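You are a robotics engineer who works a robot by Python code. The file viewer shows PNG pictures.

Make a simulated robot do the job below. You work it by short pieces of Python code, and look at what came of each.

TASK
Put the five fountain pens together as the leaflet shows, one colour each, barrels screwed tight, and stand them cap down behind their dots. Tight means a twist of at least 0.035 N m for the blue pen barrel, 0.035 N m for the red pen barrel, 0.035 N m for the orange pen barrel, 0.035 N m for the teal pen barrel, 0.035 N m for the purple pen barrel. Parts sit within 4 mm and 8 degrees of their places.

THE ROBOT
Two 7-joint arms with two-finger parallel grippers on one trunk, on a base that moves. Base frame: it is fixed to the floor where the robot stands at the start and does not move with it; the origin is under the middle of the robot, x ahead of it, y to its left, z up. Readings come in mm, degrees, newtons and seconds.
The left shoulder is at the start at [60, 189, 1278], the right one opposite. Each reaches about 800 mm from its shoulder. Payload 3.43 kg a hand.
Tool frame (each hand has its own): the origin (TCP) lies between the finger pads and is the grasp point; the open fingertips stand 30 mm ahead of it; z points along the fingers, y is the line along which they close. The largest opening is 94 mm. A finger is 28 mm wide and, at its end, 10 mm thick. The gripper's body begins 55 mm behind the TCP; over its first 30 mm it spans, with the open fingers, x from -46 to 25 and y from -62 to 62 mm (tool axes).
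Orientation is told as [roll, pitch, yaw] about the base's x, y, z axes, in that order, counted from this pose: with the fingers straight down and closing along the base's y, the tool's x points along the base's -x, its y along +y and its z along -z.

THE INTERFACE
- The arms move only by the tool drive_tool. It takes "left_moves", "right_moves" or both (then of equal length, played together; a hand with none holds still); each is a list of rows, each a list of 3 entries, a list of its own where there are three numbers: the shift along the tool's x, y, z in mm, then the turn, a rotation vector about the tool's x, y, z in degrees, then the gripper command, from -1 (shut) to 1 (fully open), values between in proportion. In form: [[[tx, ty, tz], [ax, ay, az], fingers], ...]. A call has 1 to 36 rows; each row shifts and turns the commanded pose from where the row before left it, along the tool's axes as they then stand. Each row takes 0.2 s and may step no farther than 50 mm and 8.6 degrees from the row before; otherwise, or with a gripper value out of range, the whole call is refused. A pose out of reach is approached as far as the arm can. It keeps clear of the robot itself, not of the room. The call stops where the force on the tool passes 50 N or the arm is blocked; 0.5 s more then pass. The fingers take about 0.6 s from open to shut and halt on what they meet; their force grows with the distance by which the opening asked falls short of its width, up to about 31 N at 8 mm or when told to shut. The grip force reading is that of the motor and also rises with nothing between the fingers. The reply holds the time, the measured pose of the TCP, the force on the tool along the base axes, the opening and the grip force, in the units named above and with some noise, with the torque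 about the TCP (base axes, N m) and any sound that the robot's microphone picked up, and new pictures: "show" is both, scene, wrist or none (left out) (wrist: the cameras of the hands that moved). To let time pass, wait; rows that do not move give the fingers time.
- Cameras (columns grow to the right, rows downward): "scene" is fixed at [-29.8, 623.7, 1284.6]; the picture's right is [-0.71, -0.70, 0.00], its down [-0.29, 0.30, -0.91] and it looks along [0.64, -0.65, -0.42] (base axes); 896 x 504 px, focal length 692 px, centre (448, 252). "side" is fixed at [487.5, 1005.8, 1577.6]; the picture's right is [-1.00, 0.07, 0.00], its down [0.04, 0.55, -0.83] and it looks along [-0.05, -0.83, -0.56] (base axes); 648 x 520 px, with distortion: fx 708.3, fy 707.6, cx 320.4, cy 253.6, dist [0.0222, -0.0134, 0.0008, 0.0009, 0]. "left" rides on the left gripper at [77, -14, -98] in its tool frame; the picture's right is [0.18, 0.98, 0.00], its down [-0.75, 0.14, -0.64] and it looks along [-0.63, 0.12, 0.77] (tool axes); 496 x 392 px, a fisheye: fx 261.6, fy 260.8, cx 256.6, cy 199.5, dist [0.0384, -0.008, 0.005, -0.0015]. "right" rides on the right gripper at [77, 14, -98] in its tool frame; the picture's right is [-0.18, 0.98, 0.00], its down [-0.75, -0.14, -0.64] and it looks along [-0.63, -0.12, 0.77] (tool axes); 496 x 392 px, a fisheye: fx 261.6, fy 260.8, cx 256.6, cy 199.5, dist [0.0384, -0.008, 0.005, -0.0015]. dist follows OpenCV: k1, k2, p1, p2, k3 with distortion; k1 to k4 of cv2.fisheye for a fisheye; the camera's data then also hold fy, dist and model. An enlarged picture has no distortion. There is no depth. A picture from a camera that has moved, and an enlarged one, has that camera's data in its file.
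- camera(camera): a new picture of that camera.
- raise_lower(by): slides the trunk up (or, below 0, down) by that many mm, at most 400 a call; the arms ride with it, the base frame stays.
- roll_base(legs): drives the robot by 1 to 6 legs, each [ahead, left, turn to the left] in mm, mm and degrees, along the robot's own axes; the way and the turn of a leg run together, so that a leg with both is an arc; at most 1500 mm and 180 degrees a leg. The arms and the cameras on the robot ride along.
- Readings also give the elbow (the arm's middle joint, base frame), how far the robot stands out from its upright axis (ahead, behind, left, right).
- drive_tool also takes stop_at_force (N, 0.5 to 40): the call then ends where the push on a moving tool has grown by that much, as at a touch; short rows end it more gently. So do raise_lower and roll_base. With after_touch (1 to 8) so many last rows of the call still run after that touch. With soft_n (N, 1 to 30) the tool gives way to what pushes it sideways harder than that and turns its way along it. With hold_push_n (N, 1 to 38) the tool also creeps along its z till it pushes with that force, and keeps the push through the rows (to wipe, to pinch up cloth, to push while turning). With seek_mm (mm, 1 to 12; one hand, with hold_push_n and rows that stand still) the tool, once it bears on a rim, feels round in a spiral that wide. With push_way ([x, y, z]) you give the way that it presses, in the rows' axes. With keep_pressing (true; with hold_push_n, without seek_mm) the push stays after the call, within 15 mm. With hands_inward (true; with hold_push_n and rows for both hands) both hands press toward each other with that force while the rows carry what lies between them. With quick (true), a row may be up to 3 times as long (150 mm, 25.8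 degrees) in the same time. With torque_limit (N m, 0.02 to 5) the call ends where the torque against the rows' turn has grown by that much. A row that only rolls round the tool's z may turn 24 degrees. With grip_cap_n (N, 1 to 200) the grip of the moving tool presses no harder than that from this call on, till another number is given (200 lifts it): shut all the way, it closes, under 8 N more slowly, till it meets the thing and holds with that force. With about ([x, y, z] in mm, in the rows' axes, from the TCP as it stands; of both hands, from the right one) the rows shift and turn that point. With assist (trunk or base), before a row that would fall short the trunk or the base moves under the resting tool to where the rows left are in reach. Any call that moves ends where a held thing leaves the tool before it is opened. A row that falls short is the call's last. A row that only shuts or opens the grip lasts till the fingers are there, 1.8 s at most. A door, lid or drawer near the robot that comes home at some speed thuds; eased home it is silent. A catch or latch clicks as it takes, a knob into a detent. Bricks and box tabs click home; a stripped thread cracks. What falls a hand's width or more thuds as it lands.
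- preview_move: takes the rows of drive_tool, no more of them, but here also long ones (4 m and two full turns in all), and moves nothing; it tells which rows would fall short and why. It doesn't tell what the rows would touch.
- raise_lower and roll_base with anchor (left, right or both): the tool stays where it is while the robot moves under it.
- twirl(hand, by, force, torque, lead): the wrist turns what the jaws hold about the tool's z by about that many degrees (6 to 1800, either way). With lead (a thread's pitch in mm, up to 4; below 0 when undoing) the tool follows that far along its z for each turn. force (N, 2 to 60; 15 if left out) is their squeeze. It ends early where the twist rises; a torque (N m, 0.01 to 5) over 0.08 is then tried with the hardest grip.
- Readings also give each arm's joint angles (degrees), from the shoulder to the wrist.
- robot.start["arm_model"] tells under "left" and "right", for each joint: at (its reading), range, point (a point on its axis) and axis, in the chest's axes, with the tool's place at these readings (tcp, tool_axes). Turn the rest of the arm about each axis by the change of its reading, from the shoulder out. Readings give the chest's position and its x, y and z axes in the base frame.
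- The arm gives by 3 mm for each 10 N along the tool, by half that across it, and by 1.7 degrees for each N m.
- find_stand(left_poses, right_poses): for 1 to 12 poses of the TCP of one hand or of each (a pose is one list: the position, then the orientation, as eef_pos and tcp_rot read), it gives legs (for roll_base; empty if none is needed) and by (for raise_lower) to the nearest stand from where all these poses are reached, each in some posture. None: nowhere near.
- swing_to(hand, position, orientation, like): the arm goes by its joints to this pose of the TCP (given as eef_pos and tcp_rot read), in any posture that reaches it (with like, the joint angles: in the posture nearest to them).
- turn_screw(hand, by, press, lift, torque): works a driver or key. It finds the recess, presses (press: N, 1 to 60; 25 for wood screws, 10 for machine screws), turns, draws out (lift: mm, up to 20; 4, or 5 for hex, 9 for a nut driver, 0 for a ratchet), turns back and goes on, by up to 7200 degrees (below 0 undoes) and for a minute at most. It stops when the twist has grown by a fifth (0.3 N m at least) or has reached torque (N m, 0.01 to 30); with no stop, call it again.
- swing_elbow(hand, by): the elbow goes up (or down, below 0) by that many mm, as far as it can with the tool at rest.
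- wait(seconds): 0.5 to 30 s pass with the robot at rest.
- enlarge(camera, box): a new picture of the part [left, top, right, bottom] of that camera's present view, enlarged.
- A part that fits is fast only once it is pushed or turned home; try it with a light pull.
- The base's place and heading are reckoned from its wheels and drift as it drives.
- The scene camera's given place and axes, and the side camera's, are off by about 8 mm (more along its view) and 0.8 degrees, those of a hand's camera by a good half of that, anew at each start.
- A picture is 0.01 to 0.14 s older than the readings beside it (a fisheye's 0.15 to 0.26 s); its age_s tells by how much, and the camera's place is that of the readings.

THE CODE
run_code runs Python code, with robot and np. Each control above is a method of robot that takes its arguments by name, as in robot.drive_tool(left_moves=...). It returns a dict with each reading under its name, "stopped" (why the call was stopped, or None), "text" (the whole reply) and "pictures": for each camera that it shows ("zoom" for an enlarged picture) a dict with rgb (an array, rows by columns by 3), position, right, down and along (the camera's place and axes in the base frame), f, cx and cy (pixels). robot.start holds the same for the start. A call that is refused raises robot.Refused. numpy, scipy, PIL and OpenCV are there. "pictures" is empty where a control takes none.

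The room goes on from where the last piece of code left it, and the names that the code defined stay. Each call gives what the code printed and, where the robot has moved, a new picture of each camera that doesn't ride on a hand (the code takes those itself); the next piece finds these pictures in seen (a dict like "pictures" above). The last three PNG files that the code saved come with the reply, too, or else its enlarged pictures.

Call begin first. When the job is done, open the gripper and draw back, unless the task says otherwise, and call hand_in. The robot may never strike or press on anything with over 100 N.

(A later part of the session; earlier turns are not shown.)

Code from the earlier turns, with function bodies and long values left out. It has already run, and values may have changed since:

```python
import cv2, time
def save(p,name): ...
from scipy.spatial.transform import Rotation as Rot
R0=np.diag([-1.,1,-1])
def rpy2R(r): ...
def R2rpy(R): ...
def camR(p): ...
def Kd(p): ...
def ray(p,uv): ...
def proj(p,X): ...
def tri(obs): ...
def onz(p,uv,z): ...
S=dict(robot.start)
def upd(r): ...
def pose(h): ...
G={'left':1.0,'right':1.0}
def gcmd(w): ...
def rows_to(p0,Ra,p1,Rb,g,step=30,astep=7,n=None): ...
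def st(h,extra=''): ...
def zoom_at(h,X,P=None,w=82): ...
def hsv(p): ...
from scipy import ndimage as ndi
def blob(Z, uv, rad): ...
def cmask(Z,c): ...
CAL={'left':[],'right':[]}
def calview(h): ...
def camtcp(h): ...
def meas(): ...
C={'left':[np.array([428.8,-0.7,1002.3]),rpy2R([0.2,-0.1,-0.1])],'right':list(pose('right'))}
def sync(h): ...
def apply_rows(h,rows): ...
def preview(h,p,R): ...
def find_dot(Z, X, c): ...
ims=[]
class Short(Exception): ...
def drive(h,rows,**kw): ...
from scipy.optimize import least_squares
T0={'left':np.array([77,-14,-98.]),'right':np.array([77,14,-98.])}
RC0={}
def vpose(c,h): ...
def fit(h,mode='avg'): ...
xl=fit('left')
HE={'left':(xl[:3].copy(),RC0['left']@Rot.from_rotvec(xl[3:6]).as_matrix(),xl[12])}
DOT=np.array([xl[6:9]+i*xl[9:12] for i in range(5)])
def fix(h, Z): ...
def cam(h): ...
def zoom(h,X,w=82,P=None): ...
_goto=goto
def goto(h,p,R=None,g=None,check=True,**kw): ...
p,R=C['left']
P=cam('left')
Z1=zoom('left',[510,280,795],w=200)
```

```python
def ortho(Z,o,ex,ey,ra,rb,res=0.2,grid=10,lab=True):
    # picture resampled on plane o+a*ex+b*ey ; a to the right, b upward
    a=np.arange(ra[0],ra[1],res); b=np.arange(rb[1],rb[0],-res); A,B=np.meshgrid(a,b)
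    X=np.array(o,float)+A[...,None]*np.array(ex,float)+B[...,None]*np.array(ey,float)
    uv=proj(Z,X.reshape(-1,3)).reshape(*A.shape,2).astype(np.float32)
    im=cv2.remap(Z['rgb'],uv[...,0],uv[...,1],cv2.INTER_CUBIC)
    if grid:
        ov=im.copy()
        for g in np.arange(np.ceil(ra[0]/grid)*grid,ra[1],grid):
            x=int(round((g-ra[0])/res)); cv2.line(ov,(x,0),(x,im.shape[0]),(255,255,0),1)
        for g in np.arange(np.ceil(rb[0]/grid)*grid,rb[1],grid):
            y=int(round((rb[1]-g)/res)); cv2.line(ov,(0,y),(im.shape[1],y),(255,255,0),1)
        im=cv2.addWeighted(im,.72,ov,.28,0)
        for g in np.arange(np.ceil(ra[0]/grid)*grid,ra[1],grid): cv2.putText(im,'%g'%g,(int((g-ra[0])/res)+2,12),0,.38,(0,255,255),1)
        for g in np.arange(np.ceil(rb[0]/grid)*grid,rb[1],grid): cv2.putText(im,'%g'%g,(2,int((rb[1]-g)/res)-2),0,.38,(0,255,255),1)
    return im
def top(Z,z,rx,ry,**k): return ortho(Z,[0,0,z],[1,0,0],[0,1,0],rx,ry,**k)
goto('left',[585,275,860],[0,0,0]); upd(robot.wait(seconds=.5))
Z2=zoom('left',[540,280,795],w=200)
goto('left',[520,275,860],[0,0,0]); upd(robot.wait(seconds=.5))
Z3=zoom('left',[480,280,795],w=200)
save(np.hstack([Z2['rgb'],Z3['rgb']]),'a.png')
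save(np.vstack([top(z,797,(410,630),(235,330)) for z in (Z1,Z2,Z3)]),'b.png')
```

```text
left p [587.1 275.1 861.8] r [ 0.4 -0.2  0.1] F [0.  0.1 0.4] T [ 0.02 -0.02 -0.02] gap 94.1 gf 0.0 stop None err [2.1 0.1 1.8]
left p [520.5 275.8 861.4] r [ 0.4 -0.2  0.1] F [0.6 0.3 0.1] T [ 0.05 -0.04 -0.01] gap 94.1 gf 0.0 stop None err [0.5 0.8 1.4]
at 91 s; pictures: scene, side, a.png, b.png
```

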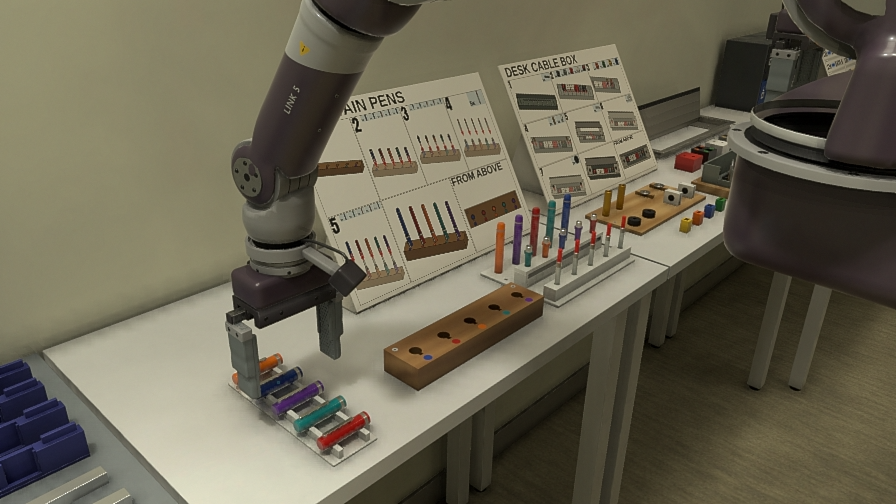

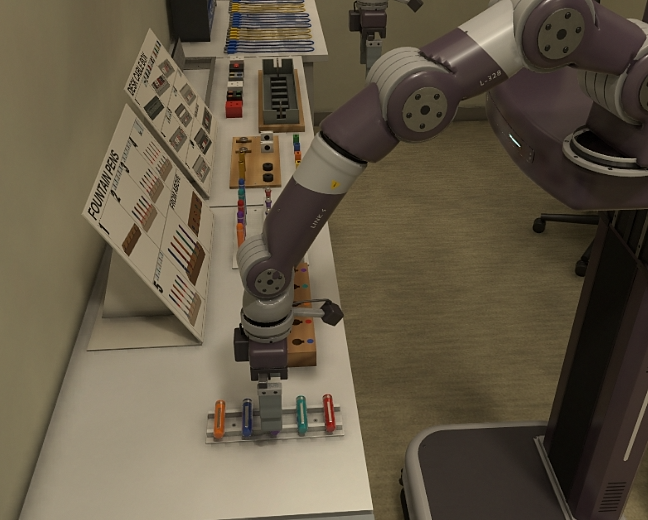

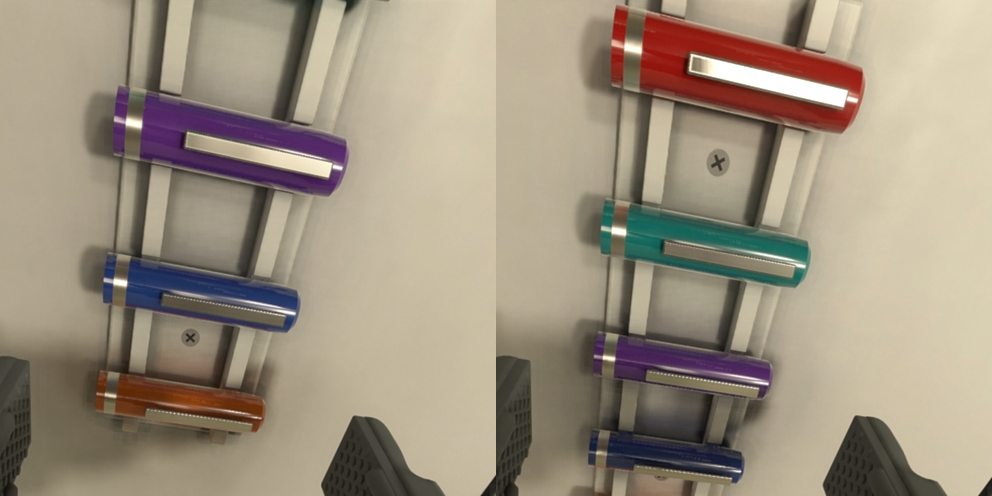

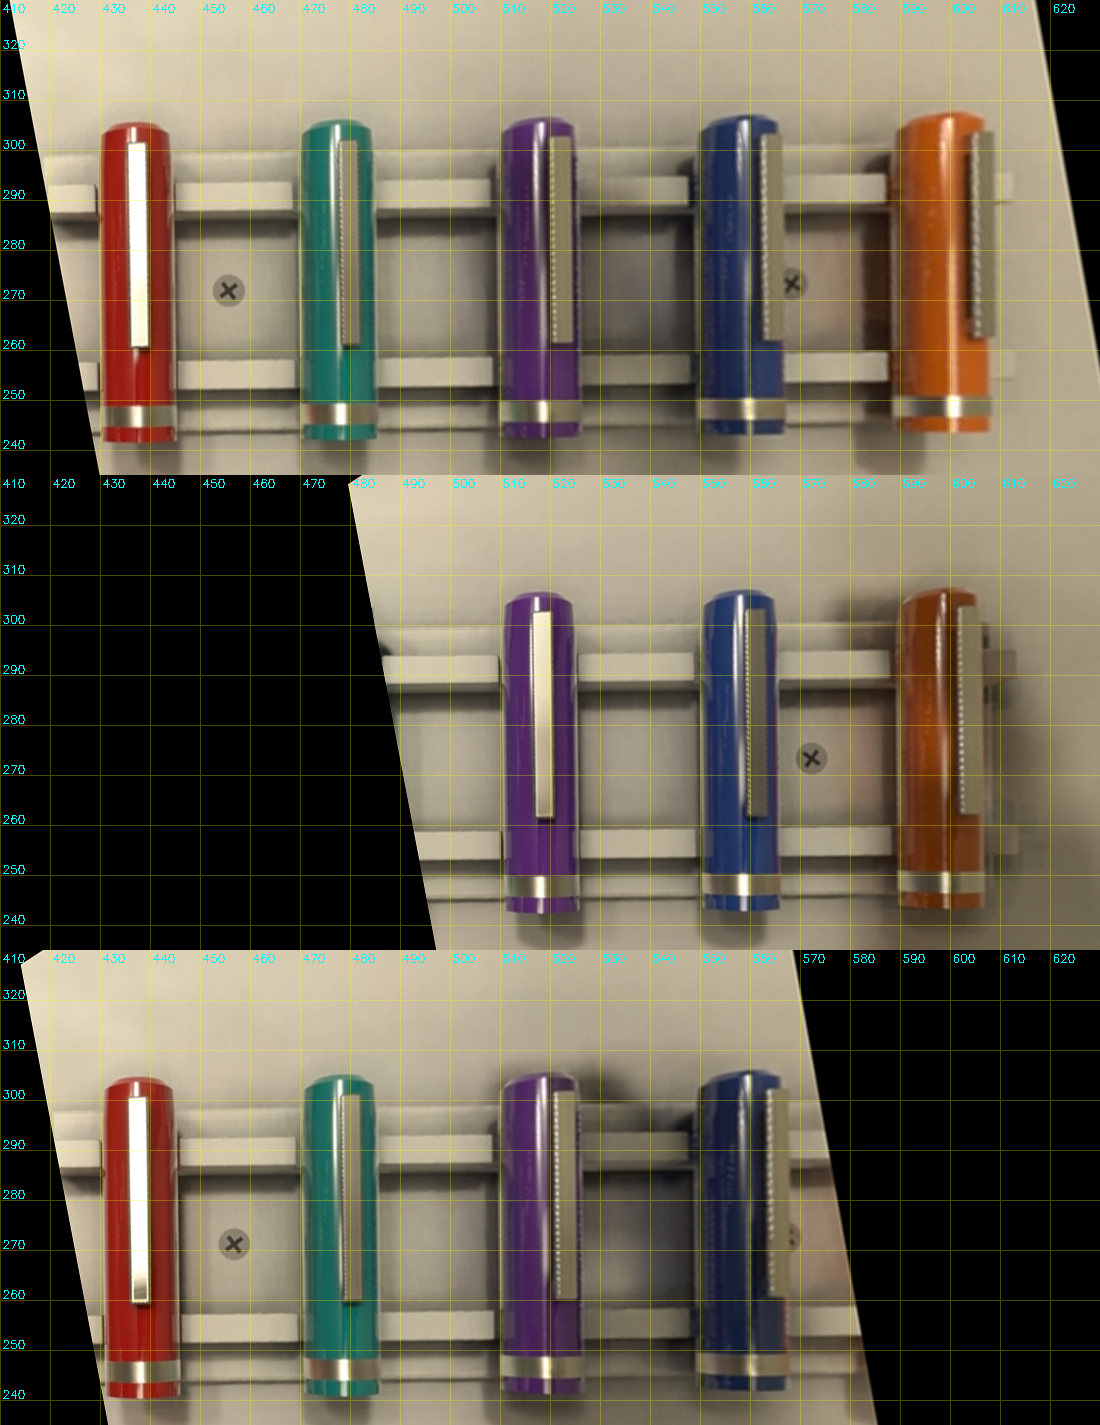

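```python
AM=robot.start['arm_model']
def fk(h,q,pts=False):
    m=AM[h]; R=np.eye(3); t=np.zeros(3); PT=[]
    for i in range(7):
        a=np.array(m['axis'][i]); a=a/np.linalg.norm(a); o=np.array(m['point'][i]); PT.append(R@o+t)
        Ri=Rot.from_rotvec(a*np.radians(q[i]-m['at'][i])).as_matrix()
        t=t+R@(o-Ri@o); R=R@Ri
    ch=np.array(S['chest position']); CA=np.array(S['chest axes']).T
    p=ch+CA@(R@np.array(m['tcp'])+t); Rt=CA@R@np.array(m['tool_axes']).T
    if pts: return p,Rt,np.array([ch+CA@x for x in PT])
    return p,Rt
print(fk('left',S['left_joint angles'])[0],S['left_eef_pos'])
def ik(h,p,R,q0,w=0.02):
    lo,hi=np.array(AM[h]['range']).T; q0=np.clip(np.array(q0,float),lo+1,hi-1)
    def f(q):
        a,B=fk(h,q); return np.r_[a-p,np.degrees(Rot.from_matrix(B@R.T).as_rotvec())*3,w*(q-q0)]
    s=least_squares(f,q0,bounds=(lo,hi)); return s.x,float(np.linalg.norm(s.fun[:6]))
def Rx(a): return Rot.from_euler('x',a,degrees=True).as_matrix()
def Ry(a): return Rot.from_euler('y',a,degrees=True).as_matrix()
def Rz(a): return Rot.from_euler('z',a,degrees=True).as_matrix()
for th in (30,40):
    Rp=Rx(th)@Rz(-90)@R0; Rq=Ry(-(90-th))@R0
    for x in (438,598):
        for q0 in ([0,45,45,60,-50,40,120],[0,45,45,60,50,40,40],[0,45,45,60,120,-40,0],[0,45,45,60,-120,-40,0]):
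            print(th,x,*ik('left',np.array([x,262,820]),Rp,q0))
    for y in (128,-72): print(th,'place',y,*ik('left',np.array([460,y,860]),Rq,[-20,45,45,60,0,-30,0]))
```

```text
[519.6  276.53 862.83] [520.5, 275.8, 861.4]
30 438 [ -4.38  73.85  25.2   72.34 -71.54  31.75 -16.38] 0.05148983117299072
30 438 [ -4.37  62.99  52.31  48.55 -60.97  34.8  -29.  ] 0.016765771425188848
30 438 [ -4.38  58.3   74.31  21.27 129.74 -40.46 137.51] 0.03848542287907588
30 438 [ -4.37  71.17  31.28  67.61 -69.54  32.18 -18.75] 0.03610864868772235
30 598 [ -2.82 113.13 -12.07  28.86 -36.69  55.   -64.99] 9.21977095759375
30 598 [ -2.81 113.13 -12.07  28.85 -36.67  55.   -65.  ] 9.21967807831478
30 598 [ -2.92 117.3  -12.08  19.58 145.25 -59.84 111.54] 7.717912786688738
30 598 [ -2.81 113.14 -12.07  28.85 -36.68  55.   -64.99] 9.219701511882828
30 place 128 [-15.22  58.5   68.33  62.89  14.08 -69.46   2.69] 0.008746394713100451
30 place -72 [-49.55  70.29  46.04  57.01  52.82 -55.86  -6.16] 0.019050858195791765
40 438 [ -8.76  77.31  26.86  65.7  -70.09  42.55 -14.81] 0.041449794897642424
40 438 [ -8.75  69.5   47.39  47.2  -64.48  44.79 -22.55] 0.015135059302215441
40 438 [ -8.76  65.16  69.66  19.18 123.66 -49.8  145.48] 0.0351760447820645
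40 438 [ -8.75  75.04  32.31  61.24 -68.8   42.99 -16.58] 0.03266403480740735
40 598 [ -5.44 112.69 -12.18  33.9  -48.29  55.   -54.25] 19.183930838772124
40 598 [ -5.43 112.69 -12.18  33.89 -48.27  55.   -54.27] 19.18389115087476
40 598 [ -5.84 119.09 -12.19  19.58 135.23 -62.43 119.3 ] 15.454878929636775
40 598 [ -5.44 112.69 -12.18  33.89 -48.28  55.   -54.26] 19.183901568239577
40 place 128 [-13.99  52.83  65.73  68.62  12.79 -57.04   2.03] 0.0065447568287078945
40 place -72 [-47.04  65.91  43.39  62.58  52.78 -44.81  -8.47] 0.020823216623184888
at 91 s; pictures: none, as the robot has not moved
```

```python
ch0=list(S['chest position'])
for dz in (100,170,240):
  S['chest position']=[ch0[0],ch0[1],ch0[2]-dz]
  for th in (30,40):
    Rp=Rx(th)@Rz(-90)@R0; Rq=Ry(-(90-th))@R0
    for x in (438,598):
        for q0 in ([0,45,45,60,-50,40,-20],):
            print(dz,th,x,*ik('left',np.array([x,262,820]),Rp,q0))
    for y in (128,-72): print(dz,th,'place',y,*ik('left',np.array([460,y,860]),Rq,[-20,45,45,60,0,-30,0]))
  for y in (128,-72,-330): print(dz,'down',y,*ik('left',np.array([480,y,920]),R0,[-20,45,45,60,0,30,0]))
S['chest position']=ch0
```

```text
100 30 438 [ -4.38  43.12  50.79  68.66 -59.41  35.43 -30.91] 0.0027151588673796933
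100 30 598 [ -3.07  84.35   5.06  43.75 -37.59  55.   -62.65] 0.10839990557252434
100 30 place 128 [-15.24  33.45  70.62  83.87  14.26 -67.73   2.22] 0.008076487979430964
100 30 place -72 [-49.57  47.61  50.52  73.72  53.65 -54.98  -7.6 ] 0.01651646798634632
100 40 438 [ -8.76  47.28  51.11  64.36 -63.27  45.38 -24.26] 0.002834746381647211
100 40 598 [ -5.72  92.6  -11.94  57.55 -49.56  55.   -50.96] 10.077095387650656
100 40 place 128 [-14.01  29.83  65.28  88.88  13.3  -53.91   1.16] 0.006785519898691008
100 40 place -72 [-47.06  45.36  44.93  79.01  54.94 -43.29 -11.46] 0.020430693470353364
100 down 128 [-8.21 28.75 44.99 70.8  -0.06 35.42  8.26] 0.0033212946812658365
100 down -72 [-31.85  44.12  34.86  54.29  -0.06  46.7   31.89] 0.0097961559920465
100 down -330 [-51.03  89.15 -12.27  33.52  -0.06  55.    51.04] 52.21858509828063
170 30 438 [ -4.39  31.44  47.94  78.66 -54.3   37.92 -37.27] 0.004792516854118047
170 30 598 [ -3.07  76.87  -4.88  61.05 -37.56  55.   -62.73] 0.3959215976072833
170 30 place 128 [-15.25  18.89  66.04  98.72  14.76 -63.58   1.04] 0.00851184605043793
170 30 place -72 [-49.58  34.79  48.35  84.93  55.92 -52.8  -11.42] 0.01720015193259942
170 40 438 [ -8.77  34.6   49.78  74.37 -59.9   47.29 -29.13] 0.003238879006798083
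170 40 598 [ -5.66  80.61 -11.95  68.86 -49.37  55.   -51.55] 11.35872078768302
170 40 place 128 [-14.02  16.51  59.75 102.14  14.38 -48.5   -0.55] 0.007628520214508034
170 40 place -72 [-47.07  34.18  40.9   89.75  59.11 -40.86 -17.06] 0.023697920487620126
170 down 128 [-8.22 20.56 41.48 74.46 -0.05 43.47  8.25] 0.003679436815159739
170 down -72 [-31.86  36.37  32.82  56.99  -0.06  53.78  31.89] 0.009325375182626976
170 down -330 [-51.04  79.1  -12.27  41.91  -0.06  55.    51.05] 55.869788456344004
240 30 438 [ -4.39  21.69  43.48  85.91 -47.85  42.3  -45.68] 0.007629217060914189
240 30 598 [ -2.86  69.22 -11.77  73.1  -36.94  55.   -64.49] 6.545176432475236
240 30 place 128 [-15.26   6.45  58.04 111.43  15.97 -56.11  -1.33] 0.009153520646947614
240 30 place -72 [-49.59  24.44  42.82  94.73  60.08 -49.58 -18.05] 0.020081181635393984
240 40 438 [ -8.77  24.21  45.92  82.36 -55.31  50.64 -36.11] 0.004561215226144272
240 40 598 [ -5.42  69.65 -12.06  77.15 -48.58  55.   -53.91] 16.889821444066488
240 40 place 128 [-14.03   5.2   51.46 112.78  16.88 -39.88  -4.01] 0.009100230025755338
240 40 place -72 [-47.08  25.54  33.69  98.85  66.47 -37.77 -26.54] 0.030929172878698237
240 down 128 [-8.23 14.7  37.   75.18 -0.04 53.08  8.25] 0.0037930857250867774
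240 down -72 [-31.87  48.85 -11.61  86.4   -0.06  55.    31.89] 4.338956692925833
240 down -330 [-51.04  70.14 -12.28  47.97  -0.06  55.    51.05] 64.60698626606805
at 91 s; pictures: none, as the robot has not moved
```

```python
goto('left',[470,290,1050],[0,0,0])
goto('right',[330,-400,1100],[0,0,0])
r=upd(robot.raise_lower(by=-90)); print(r['text']); sync('left'); sync('right')
goto('right',[500,-240,960],[0,0,0]); print(S['right_joint angles'])
upd(robot.wait(seconds=.5))
HE['right']=(T0['right'].copy(),RC0['right'],1.0)
P=cam('right'); save(P,'a.png')
```

```text
left p [ 471.5  292.1 1049.5] r [ 0.4 -0.3  0.1] F [ 0.1  0.6 -0.4] T [-0.01 -0.03  0.01] gap 94.1 gf 0.0 stop None err [ 1.5  2.1 -0.5]
right p [ 327.6 -400.4 1102.1] r [0.1 0.1 0. ] F [-0.4 -0.7  0.7] T [ 0.02 -0.02  0.03] gap 93.8 gf 0.2 stop None err [-2.4 -0.4  2.1]
clock: 97.2
left_eef_pos: [469.8, 292.5, 959.5]
left_tcp_rot: [0.4, -0.3, 0.1]
left_contact_force: [0.6, -0.3, 0.4]
left_ft_torque: [-0.01, 0.02, -0.01]
left_finger_gap: 94.1
left_finger_force: 0.1
left_joint angles: [14.1, 22.3, 48.7, 69.5, -0.2, 39.1, -13.8]
left_elbow: [275.6, 245.3, 1350.8]
right_eef_pos: [326.8, -400.3, 1012.5]
right_tcp_rot: [0.1, 0.1, 0.0]
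right_contact_force: [0.5, -0.2, -0.5]
right_ft_torque: [0.03, 0.0, 0.01]
right_finger_gap: 93.8
right_finger_force: 0.1
right_joint angles: [38.5, 24.0, 10.8, 117.5, 0.1, 27.8, -38.6]
right_elbow: [205.4, -306.5, 1444.1]
trunk travel left (down, up): [-757.0, 233.0]
robot x, y, heading: [-1.9, 1.1, 0.0]
stands out: [519.0, 230.0, 354.0, 463.0]
chest position: [1.3, 0.4, 1186.4]
chest axes: [[1.0, 0.0, -0.0012], [0.0, 1.0, 0.0003], [0.0012, -0.0003, 1.0]]
right p [ 501.3 -239.3  959.3] r [-0.3 -0.2 -0.1] F [-0.8 -0.2 -0.6] T [ 0.01 -0.02  0.  ] gap 93.8 gf 0.1 stop None err [ 1.3  0.7 -0.7]
[6.6, 44.8, 7.9, 92.7, -0.3, 34.3, -6.3]
at 100 s; pictures: scene, side, a.png
```

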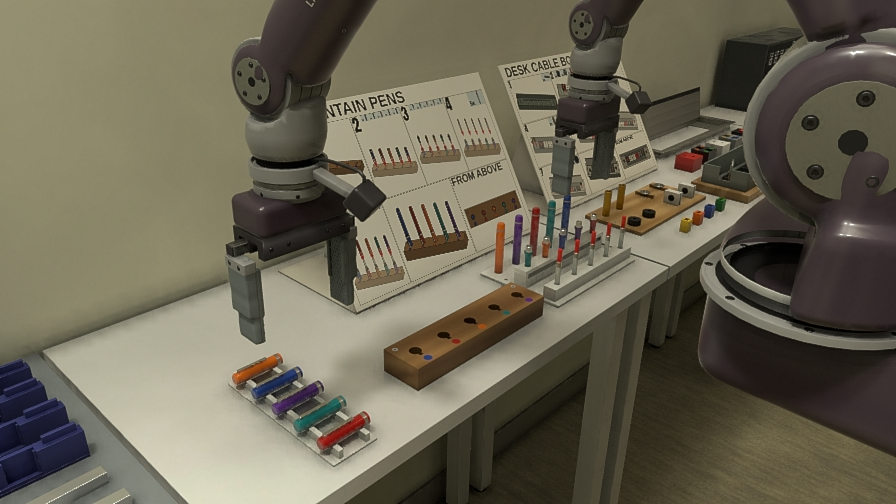

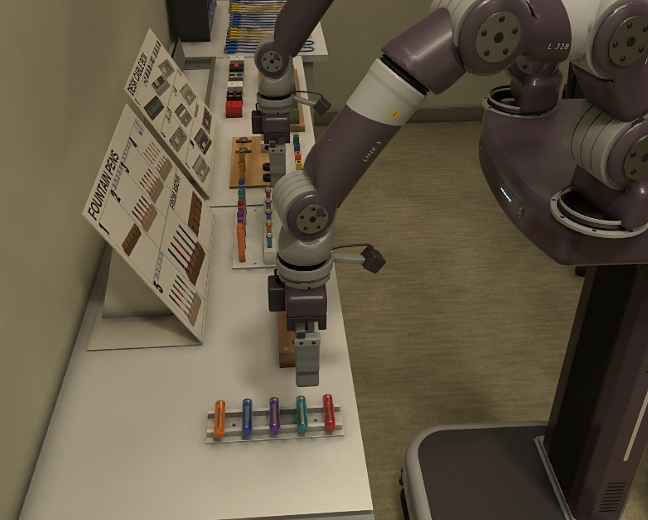

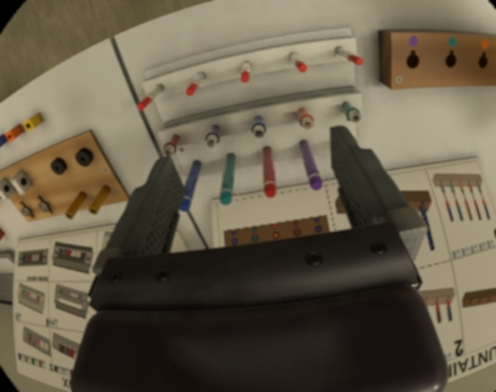

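```python
ims=[]; ZH=[]
for pp,rr in [([480,-60,950],[0,0,0]),([480,-20,900],[0,0,0]),([490,60,890],[0,0,0]),([470,30,920],[0,0,40]),([470,40,930],[0,0,80]),([470,30,930],[0,0,0]),([470,0,930],[0,0,-45]),([470,-10,950],[0,0,-85]),([470,20,930],[0,0,0]),([450,0,910],[0,-25,0]),([470,20,930],[25,-10,0]),([470,20,930],[0,0,0])]:
    try: goto('right',pp,rr,q=True)
    except Short as e: print('skip',pp,rr,e); continue
    ims.append(calview('right')['rgb']); print(S['right_joint angles'])
    if pp==[490,60,890] or pp==[480,-20,900]:
        for i in range(5): ZH.append((i,zoom_at('right',DOT[i]+[15,0,0]),pose('right')))
xr=fit('right')
save(np.hstack(ims[:4]),'a.png')
```

```text
seen [0, 1, 2, 3, 4] [ 76.59  15.05 -98.05]
[-17.0, 44.7, 9.8, 92.5, -0.4, 32.7, 17.5]
seen [0, 1, 2, 3, 4] [ 78.29  14.95 -97.85]
[-21.8, 52.9, 10.7, 86.1, -0.5, 30.0, 22.4]
seen [0, 1, 2, 3, 4] [ 75.58  15.45 -98.95]
[-30.0, 62.0, 6.7, 73.2, -0.5, 37.9, 30.4]
seen [1, 2, 3, 4] [ 77.42  15.57 -98.19]
[-28.2, 51.9, 10.1, 83.7, -0.5, 34.2, -11.5]
seen [0, 1, 2, 3] [ 77.65  16.15 -97.56]
[-29.3, 51.1, 9.7, 82.6, -0.6, 36.6, -50.2]
seen [0, 1, 2, 3, 4] [ 78.85  13.57 -98.53]
[-28.2, 49.8, 11.5, 83.0, -0.7, 35.7, 28.9]
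seen [2, 3, 4] [ 76.66  14.18 -98.49]
[-24.8, 47.3, 13.4, 85.7, -0.3, 33.4, 70.1]
seen [2, 3, 4] [ 76.12  13.81 -97.81]
[-23.5, 43.8, 13.6, 87.6, -0.1, 34.9, 108.5]
seen [0, 1, 2, 3, 4] [ 78.58  13.02 -98.67]
[-27.0, 47.7, 14.2, 83.0, -0.5, 35.0, 27.4]
seen [0, 1, 2, 3, 4] [ 75.94  15.44 -98.77]
[-32.0, 15.5, 67.7, 70.7, -72.3, 14.0, 101.2]
seen [0, 1, 2, 3, 4] [ 77.87  14.21 -99.91]
[-18.1, 52.1, -1.1, 109.1, -96.4, -20.4, 115.7]
skip [470, 20, 930] [0, 0, 0] preview: right hand would fall short: row 3, 4 (row 3: joint 7 at its end (1 is at the shoulder); short by 0.0 mm and 7.0 degrees; another posture of the arm reaches the last pose; with assist the robot looks for a place from which the rows are in reach)
t [  80.5    16.34 -105.62] [0.74 0.64 1.2 ] rot [-0.14  0.48  0.66] [0.14 0.17 0.19] 
o [457.29 128.54 812.26] [0.5  0.61 1.05] d [  0.69 -50.06   0.05] fs 1.0003 rms 0.25004592827987143 0.3914478476408072
[[ 0.27 -0.    0.18  0.01 -0.01 -0.01]
 [-0.47  0.34  0.1   0.01  0.02  0.06]
 [ 0.09  0.02 -0.28 -0.   -0.01  0.06]
 [ 0.2  -0.45 -0.3  -0.03 -0.01  0.03]
 [ 0.06  0.17  0.18  0.01 -0.   -0.02]
 [-0.07  0.29  0.27  0.01  0.01 -0.  ]
 [-0.11 -0.09 -0.02 -0.    0.01 -0.02]
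 [ 0.23 -0.07 -0.35  0.   -0.02 -0.03]
 [ 0.16 -0.26 -0.3  -0.02 -0.01 -0.04]
 [-0.25 -0.15  0.55 -0.01  0.01 -0.01]
 [-0.12  0.19 -0.    0.03  0.01 -0.02]]
at 128 s; pictures: scene, side, a.png
```

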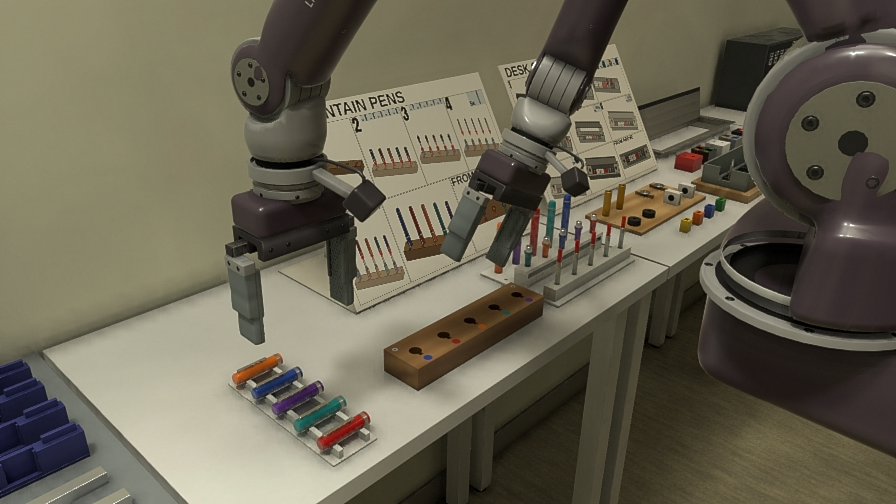

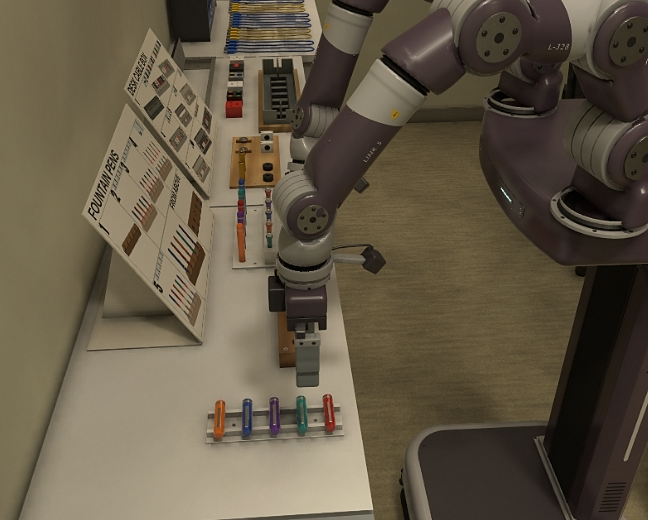

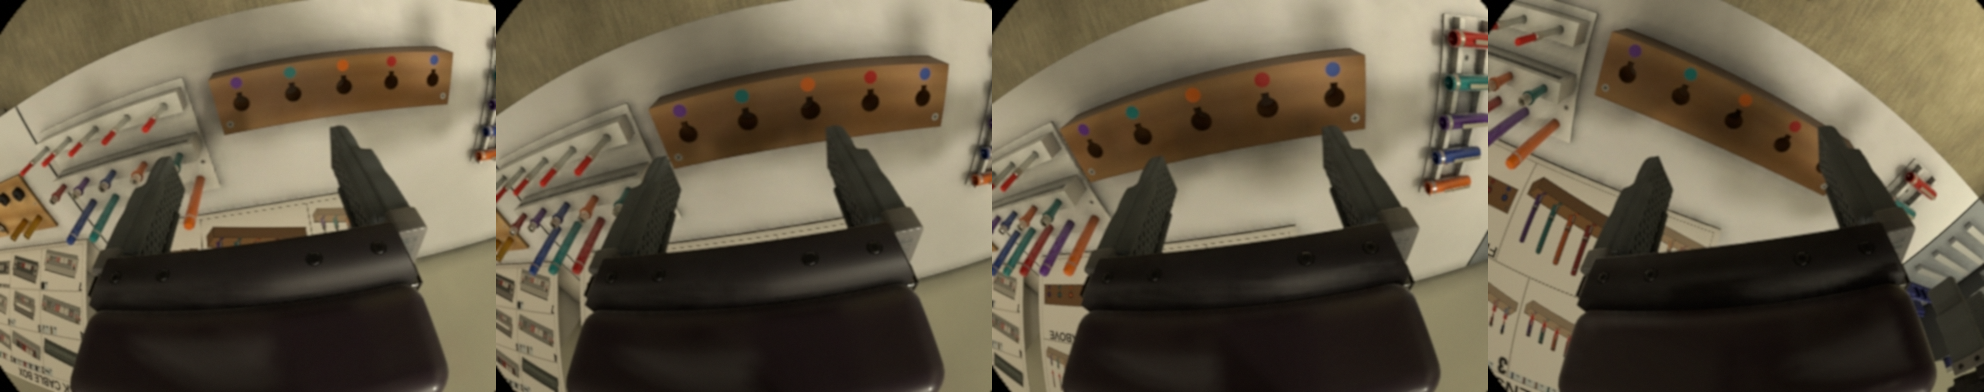

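```python
def fit2():
    V=[(h,c) for h in ('left','right') for c in CAL[h] if len(c['obs'])>=2]; n=len(V); VP=[vpose(c,h) for h,c in V]
    def res(x):
        o=x[12:15]; d=50*np.array([np.sin(x[15]),-np.cos(x[15]),0]); out=[];pr=[]
        for k,(h,c) in enumerate(V):
            j=0 if h=='left' else 6; t=x[j:j+3];Rc=RC0[h]@Rot.from_rotvec(x[j+3:j+6]).as_matrix()
            p,R=VP[k]; e=x[16+6*k:22+6*k]; p=p+e[:3]; R=Rot.from_rotvec(e[3:]).as_matrix()@R
            for i,uv in c['obs']:
                X=(o+i*d-(p+R@t))@(R@Rc); out+=list((X[:2]/X[2]-uv)/0.0004)
            pr+=list(e[:3]/0.45)+list(e[3:]/np.radians(0.06))
        return np.r_[out,pr]
    s=least_squares(res,np.r_[xl[:6],xr[:6],xl[6:9],0.013,np.zeros(6*n)],x_scale='jac',loss='soft_l1',f_scale=2); x=s.x
    sd=np.sqrt(np.diag(np.linalg.inv(s.jac.T@s.jac)))
    print(x[:3],np.degrees(x[3:6]),x[6:9],np.degrees(x[9:12]),x[12:15],np.degrees(x[15]),sd[[0,1,2,6,7,8,12,13,14]],s.fun.std()); return x
x=fit2()
HE['left']=(x[:3].copy(),RC0['left']@Rot.from_rotvec(x[3:6]).as_matrix(),1.0)
HE['right']=(x[6:9].copy(),RC0['right']@Rot.from_rotvec(x[9:12]).as_matrix(),1.0)
PSI=np.degrees(x[15]); EX=Rz(PSI)@[1,0,0]; EY=Rz(PSI)@[0,1,0]; EZ=np.array([0,0,1.])
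DOT=np.array([x[12:15]-50*i*EY for i in range(5)])
def swing(h,p,R,like):
    R=np.array(R,float); rr=R if R.shape==(3,) else R2rpy(R)
    r=upd(robot.swing_to(hand=h,position=[float(v) for v in p],orientation=[float(v) for v in rr],like=[float(v) for v in like])); sync(h); st(h,str(S[h+'_joint angles'])); return r
goto('right',[440,0,1010])
swing('right',[430,-60,1010],[0,0,0],[-20,40,14,90,0,35,20])
goto('right',[490,30,900],[0,0,0]); upd(robot.wait(seconds=.5))
ims=[]
for i in (1,2,3):
    Z=zoom('right',DOT[i]+12*EX); ims.append(ortho(Z,DOT[i],EX,EY,(-10,40),(-15,15),res=0.08,grid=5))
save(np.vstack(ims),'a.png')
```

```text
[ 78.4  -16.69 -97.65] [0.03 0.32 0.21] [  80.27   15.93 -104.94] [-0.14  0.51  0.71] [457.53 128.11 812.02] 0.7757536051251654 [0.36 0.28 0.41 0.43 0.28 0.44 0.22 0.18 0.38] 0.5171741691677593
right p [ 438.3   -0.5 1009.6] r [ 24.6 -10.2   0.2] F [ 0.5 -0.6  0.2] T [-0.03  0.01  0.02] gap 93.8 gf 0.2 stop None err [-1.7 -0.5 -0.4]
right p [ 430.8  -59.9 1011.5] r [-0.1 -0.1  0.1] F [ 0.5 -0.8  0.7] T [-0.02  0.04  0.02] gap 93.8 gf 0.2 stop None [-19.2, 37.1, -4.9, 113.7, -0.1, 33.8, 19.2]
right p [489.4  29.6 897.8] r [-0.2  0.   0.1] F [-0.3  1.3  0.8] T [0.   0.   0.01] gap 93.8 gf 0.0 stop None err [-0.6 -0.4 -2.2]
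at 134 s; pictures: scene, side, a.png
```

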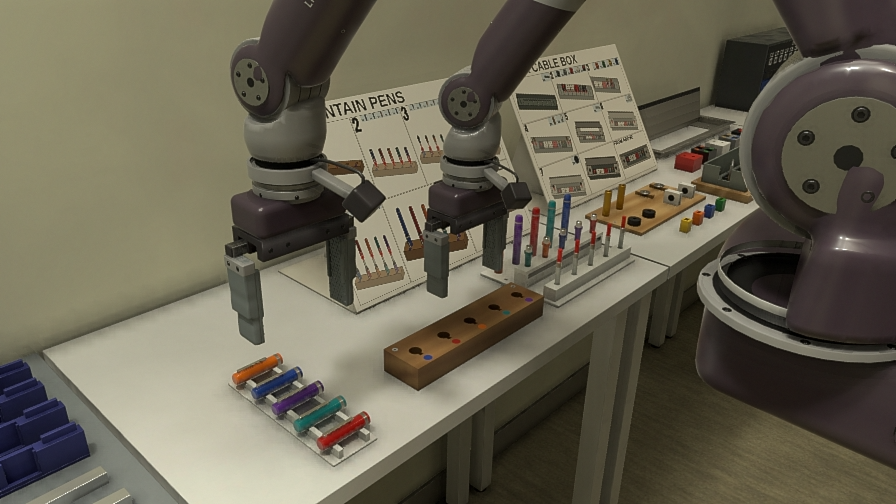

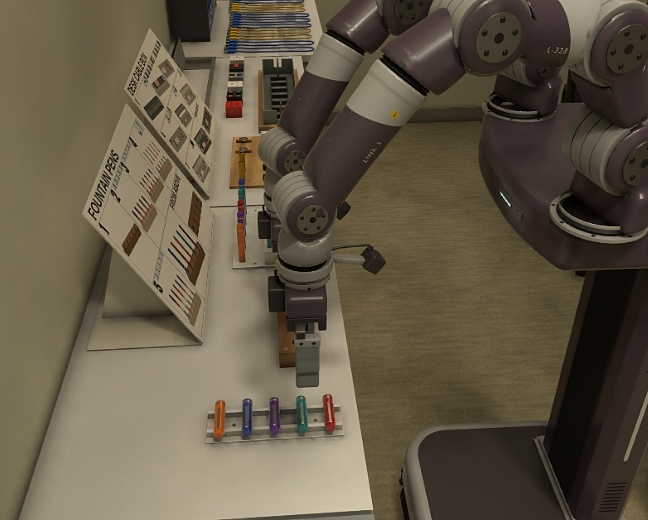

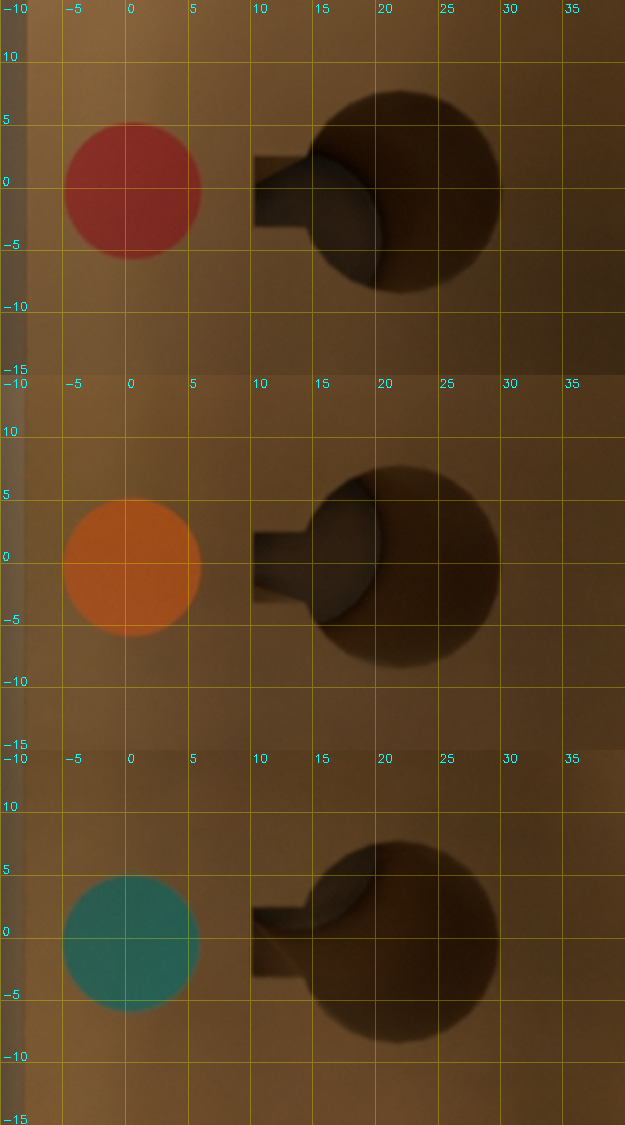

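```python
HOLE=DOT+21.4*EX; print(HOLE)
goto('right',[490,-60,970],[0,0,0],q=True); goto('right',[490,-270,980],[0,0,0])
CAPX={'red':437.8,'teal':477.9,'purple':518.1,'blue':558.1,'orange':598.1}
def cap_y(c): return 305.0+ (CAPX[c]-437.8)*0.0135   # closed end
def cap_grasp(c,th=30):
    R=Rz(PSI)@Rx(th)@Rz(-90)@R0
    yr=257.3+(CAPX[c]-437.8)*0.0135
    A=np.array([CAPX[c]+0.1,yr+9*np.tan(np.radians(th))+2.5,788.0])
    return A-R@[-14,0,30],R
p,R=cap_grasp('purple'); print(p)
goto('left',[500,280,930],[0,0,-60],q=True)
goto('left',p+[0,0,50],R,g=gcmd(27)); print(S['left_joint angles'])
upd(robot.wait(seconds=.5))
P=cam('left'); save(P,'a.png')
Z=zoom('left',[518,274,797],w=130); save(top(Z,797,(480,560),(235,320),res=0.12,grid=5),'b.png')
```

```text
[[478.93 128.4  812.02]
 [479.6   78.4  812.02]
 [480.28  28.4  812.02]
 [480.96 -21.59 812.02]
 [481.63 -71.59 812.02]]
right p [ 490.8 -270.1  978. ] r [-0.1  0.   0.1] F [0.6 1.1 0.8] T [-0.01  0.02  0.03] gap 93.8 gf 0.0 stop None err [ 0.8 -0.1 -2. ]
[518.24 263.2  820.98]
left p [520.4 263.1 870.9] r [ -0.3  29.7 -89.5] F [ 0.  -0.3 -0.4] T [ 0.02  0.   -0.02] gap 27.2 gf 0.1 stop None err [ 2.16 -0.1  -0.08]
[-3.3, 47.5, 42.9, 54.1, -42.8, 46.7, -53.0]
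at 142 s; pictures: scene, side, a.png, b.png
```

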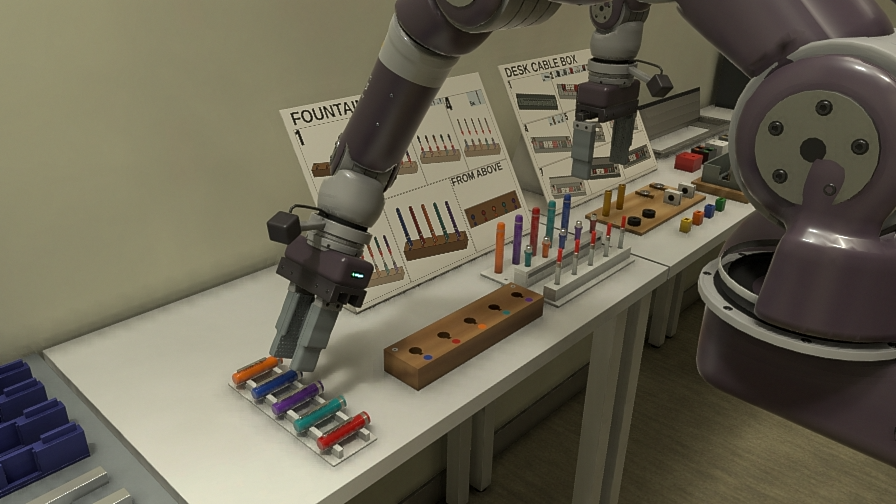

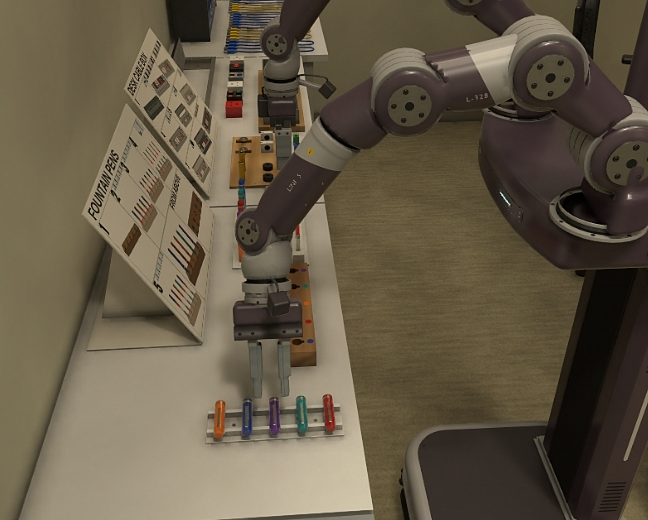

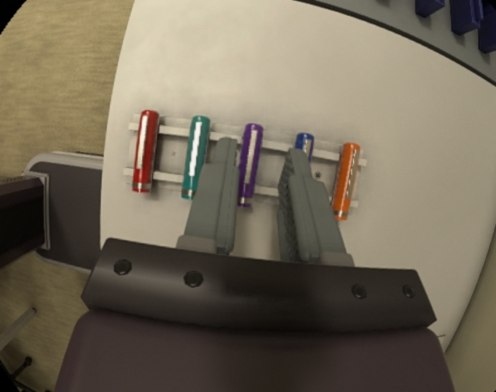

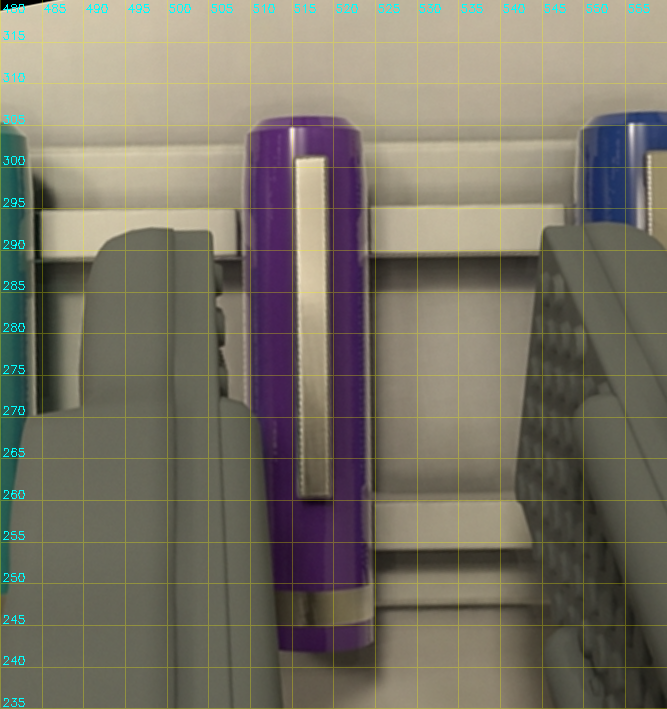

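```python
def toolview(Z,x0,ry,rz,**k):
    p,R=Z['tp'],Z['tR']; return ortho(Z,p+R[:,0]*x0,R[:,1],R[:,2],ry,rz,**k)
save(toolview(Z,14,(-35,35),(-25,45),res=0.12,grid=5),'a.png')
def nudge(h,d,**k): return goto(h,C[h][0]+np.array(d,float),**k)
goto('left',p+[-1.5,0,18],R,step=10); upd(robot.wait(seconds=.5))
Z=zoom('left',[518,274,797],w=150); save(top(Z,797,(480,560),(235,320),res=0.12,grid=5),'b.png'); print(Z['tp'])
```

```text
left p [517.6 260.  837.6] r [ -0.2  29.7 -89.4] F [ 0.1 -0.2  0.4] T [-0.04  0.01 -0.02] gap 27.2 gf 0.1 stop None err [ 0.86 -3.2  -1.38]
[516.85 260.7  837.54]
at 144 s; pictures: scene, side, a.png, b.png
```

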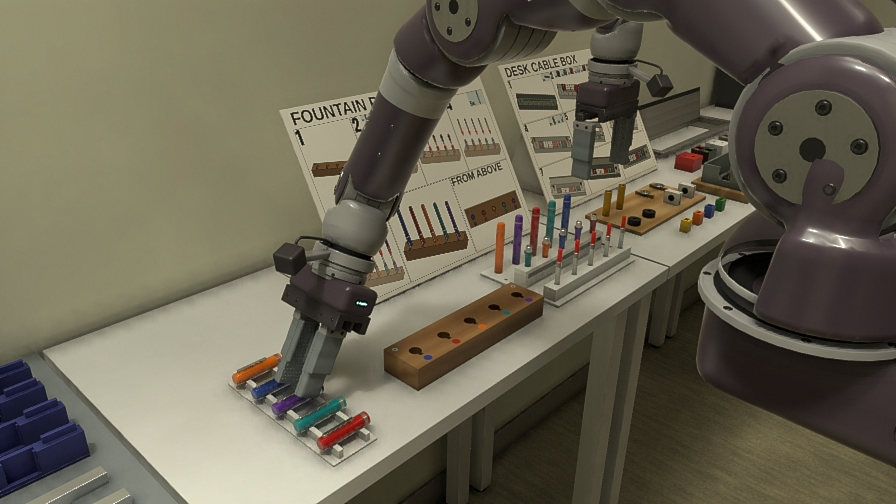

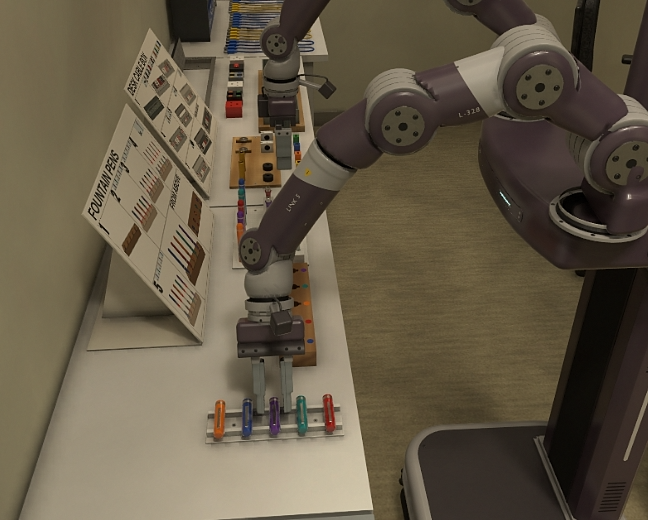

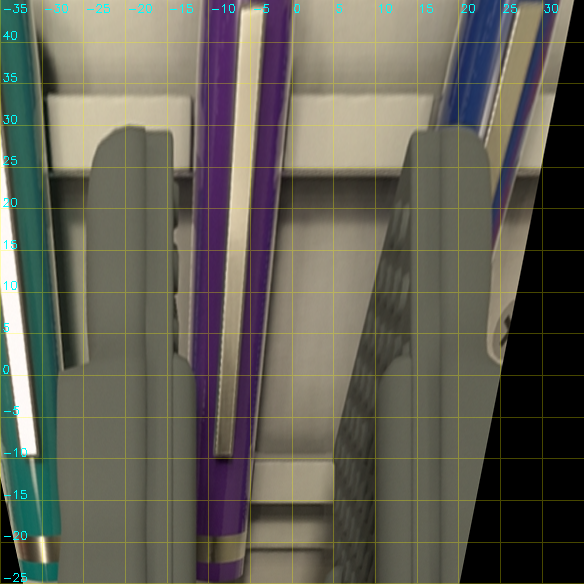

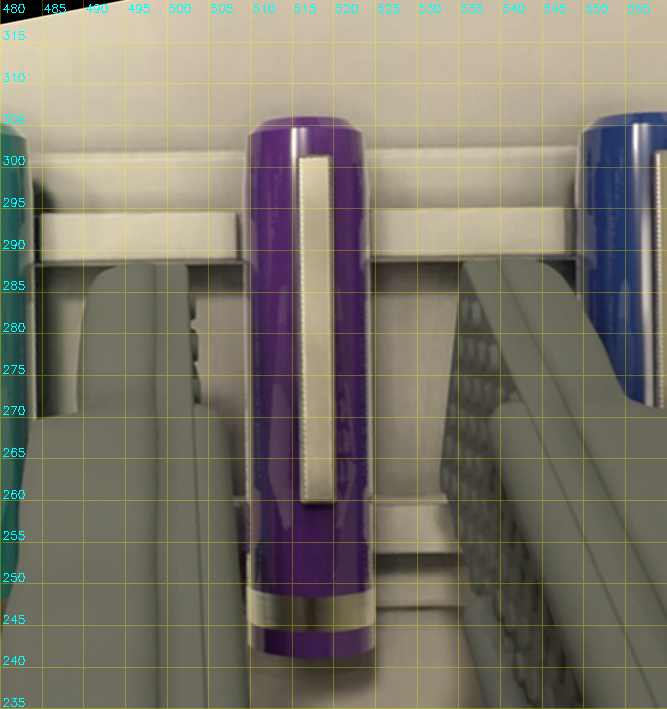

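```python
def hold(h,n=2,**k): return drive(h,[[[0,0,0],[0,0,0],G[h]]]*n,**k)
def mpose(h):
    P=cam(h); return P['tp'],P['tR']
def settle(h,p,R=None,tol=0.7,it=4):
    for k in range(it):
        hold(h,1); m,Rm=mpose(h); e=np.array(p)-m
        er=np.zeros(3) if R is None else Rot.from_matrix(R@Rm.T).as_rotvec()
        if np.abs(e).max()<tol and np.degrees(np.abs(er).max())<0.2: break
        goto(h,C[h][0]+0.8*e,Rot.from_rotvec(er*0.9).as_matrix()@C[h][1],q=True)
    print('settled',m,'err',e,np.degrees(er)); return m
def cap_grasp(c,th=30):
    R=Rz(PSI)@Rx(th)@Rz(-90)@R0
    yr=258.4+(CAPX[c]-437.8)*0.0135
    A=np.array([CAPX[c]-0.5,yr+9*np.tan(np.radians(th))+2.5,788.0])
    return A-R@[-14,0,30],R
p,R=cap_grasp('purple')
settle('left',p+[0,0,15],R)
nudge('left',[0,0,-15],step=3,stop_at_force=5)
hold('left'); Z=zoom('left',[518,274,797],w=170); save(top(Z,797,(480,560),(235,320),res=0.12,grid=5),'b.png'); print(Z['tp'],p)
save(robot.enlarge(camera='scene',box=[240,340,380,450])['pictures']['zoom'],'a.png')
```

```text
settled [518.28 264.34 836.97] err [-0.64 -0.04 -0.99] [-0.04  0.05 -0.  ]
left p [516.5 265.7 820.6] r [  0.   30.  -89.2] F [-0.5 -0.3 -0.6] T [-0.01 -0.01 -0.02] gap 27.2 gf 0.1 stop None err [-0.66 -0.13 -0.64]
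[516.19 264.75 820.52] [517.64 264.3  820.98]
at 149 s; pictures: scene, side, b.png, a.png
```

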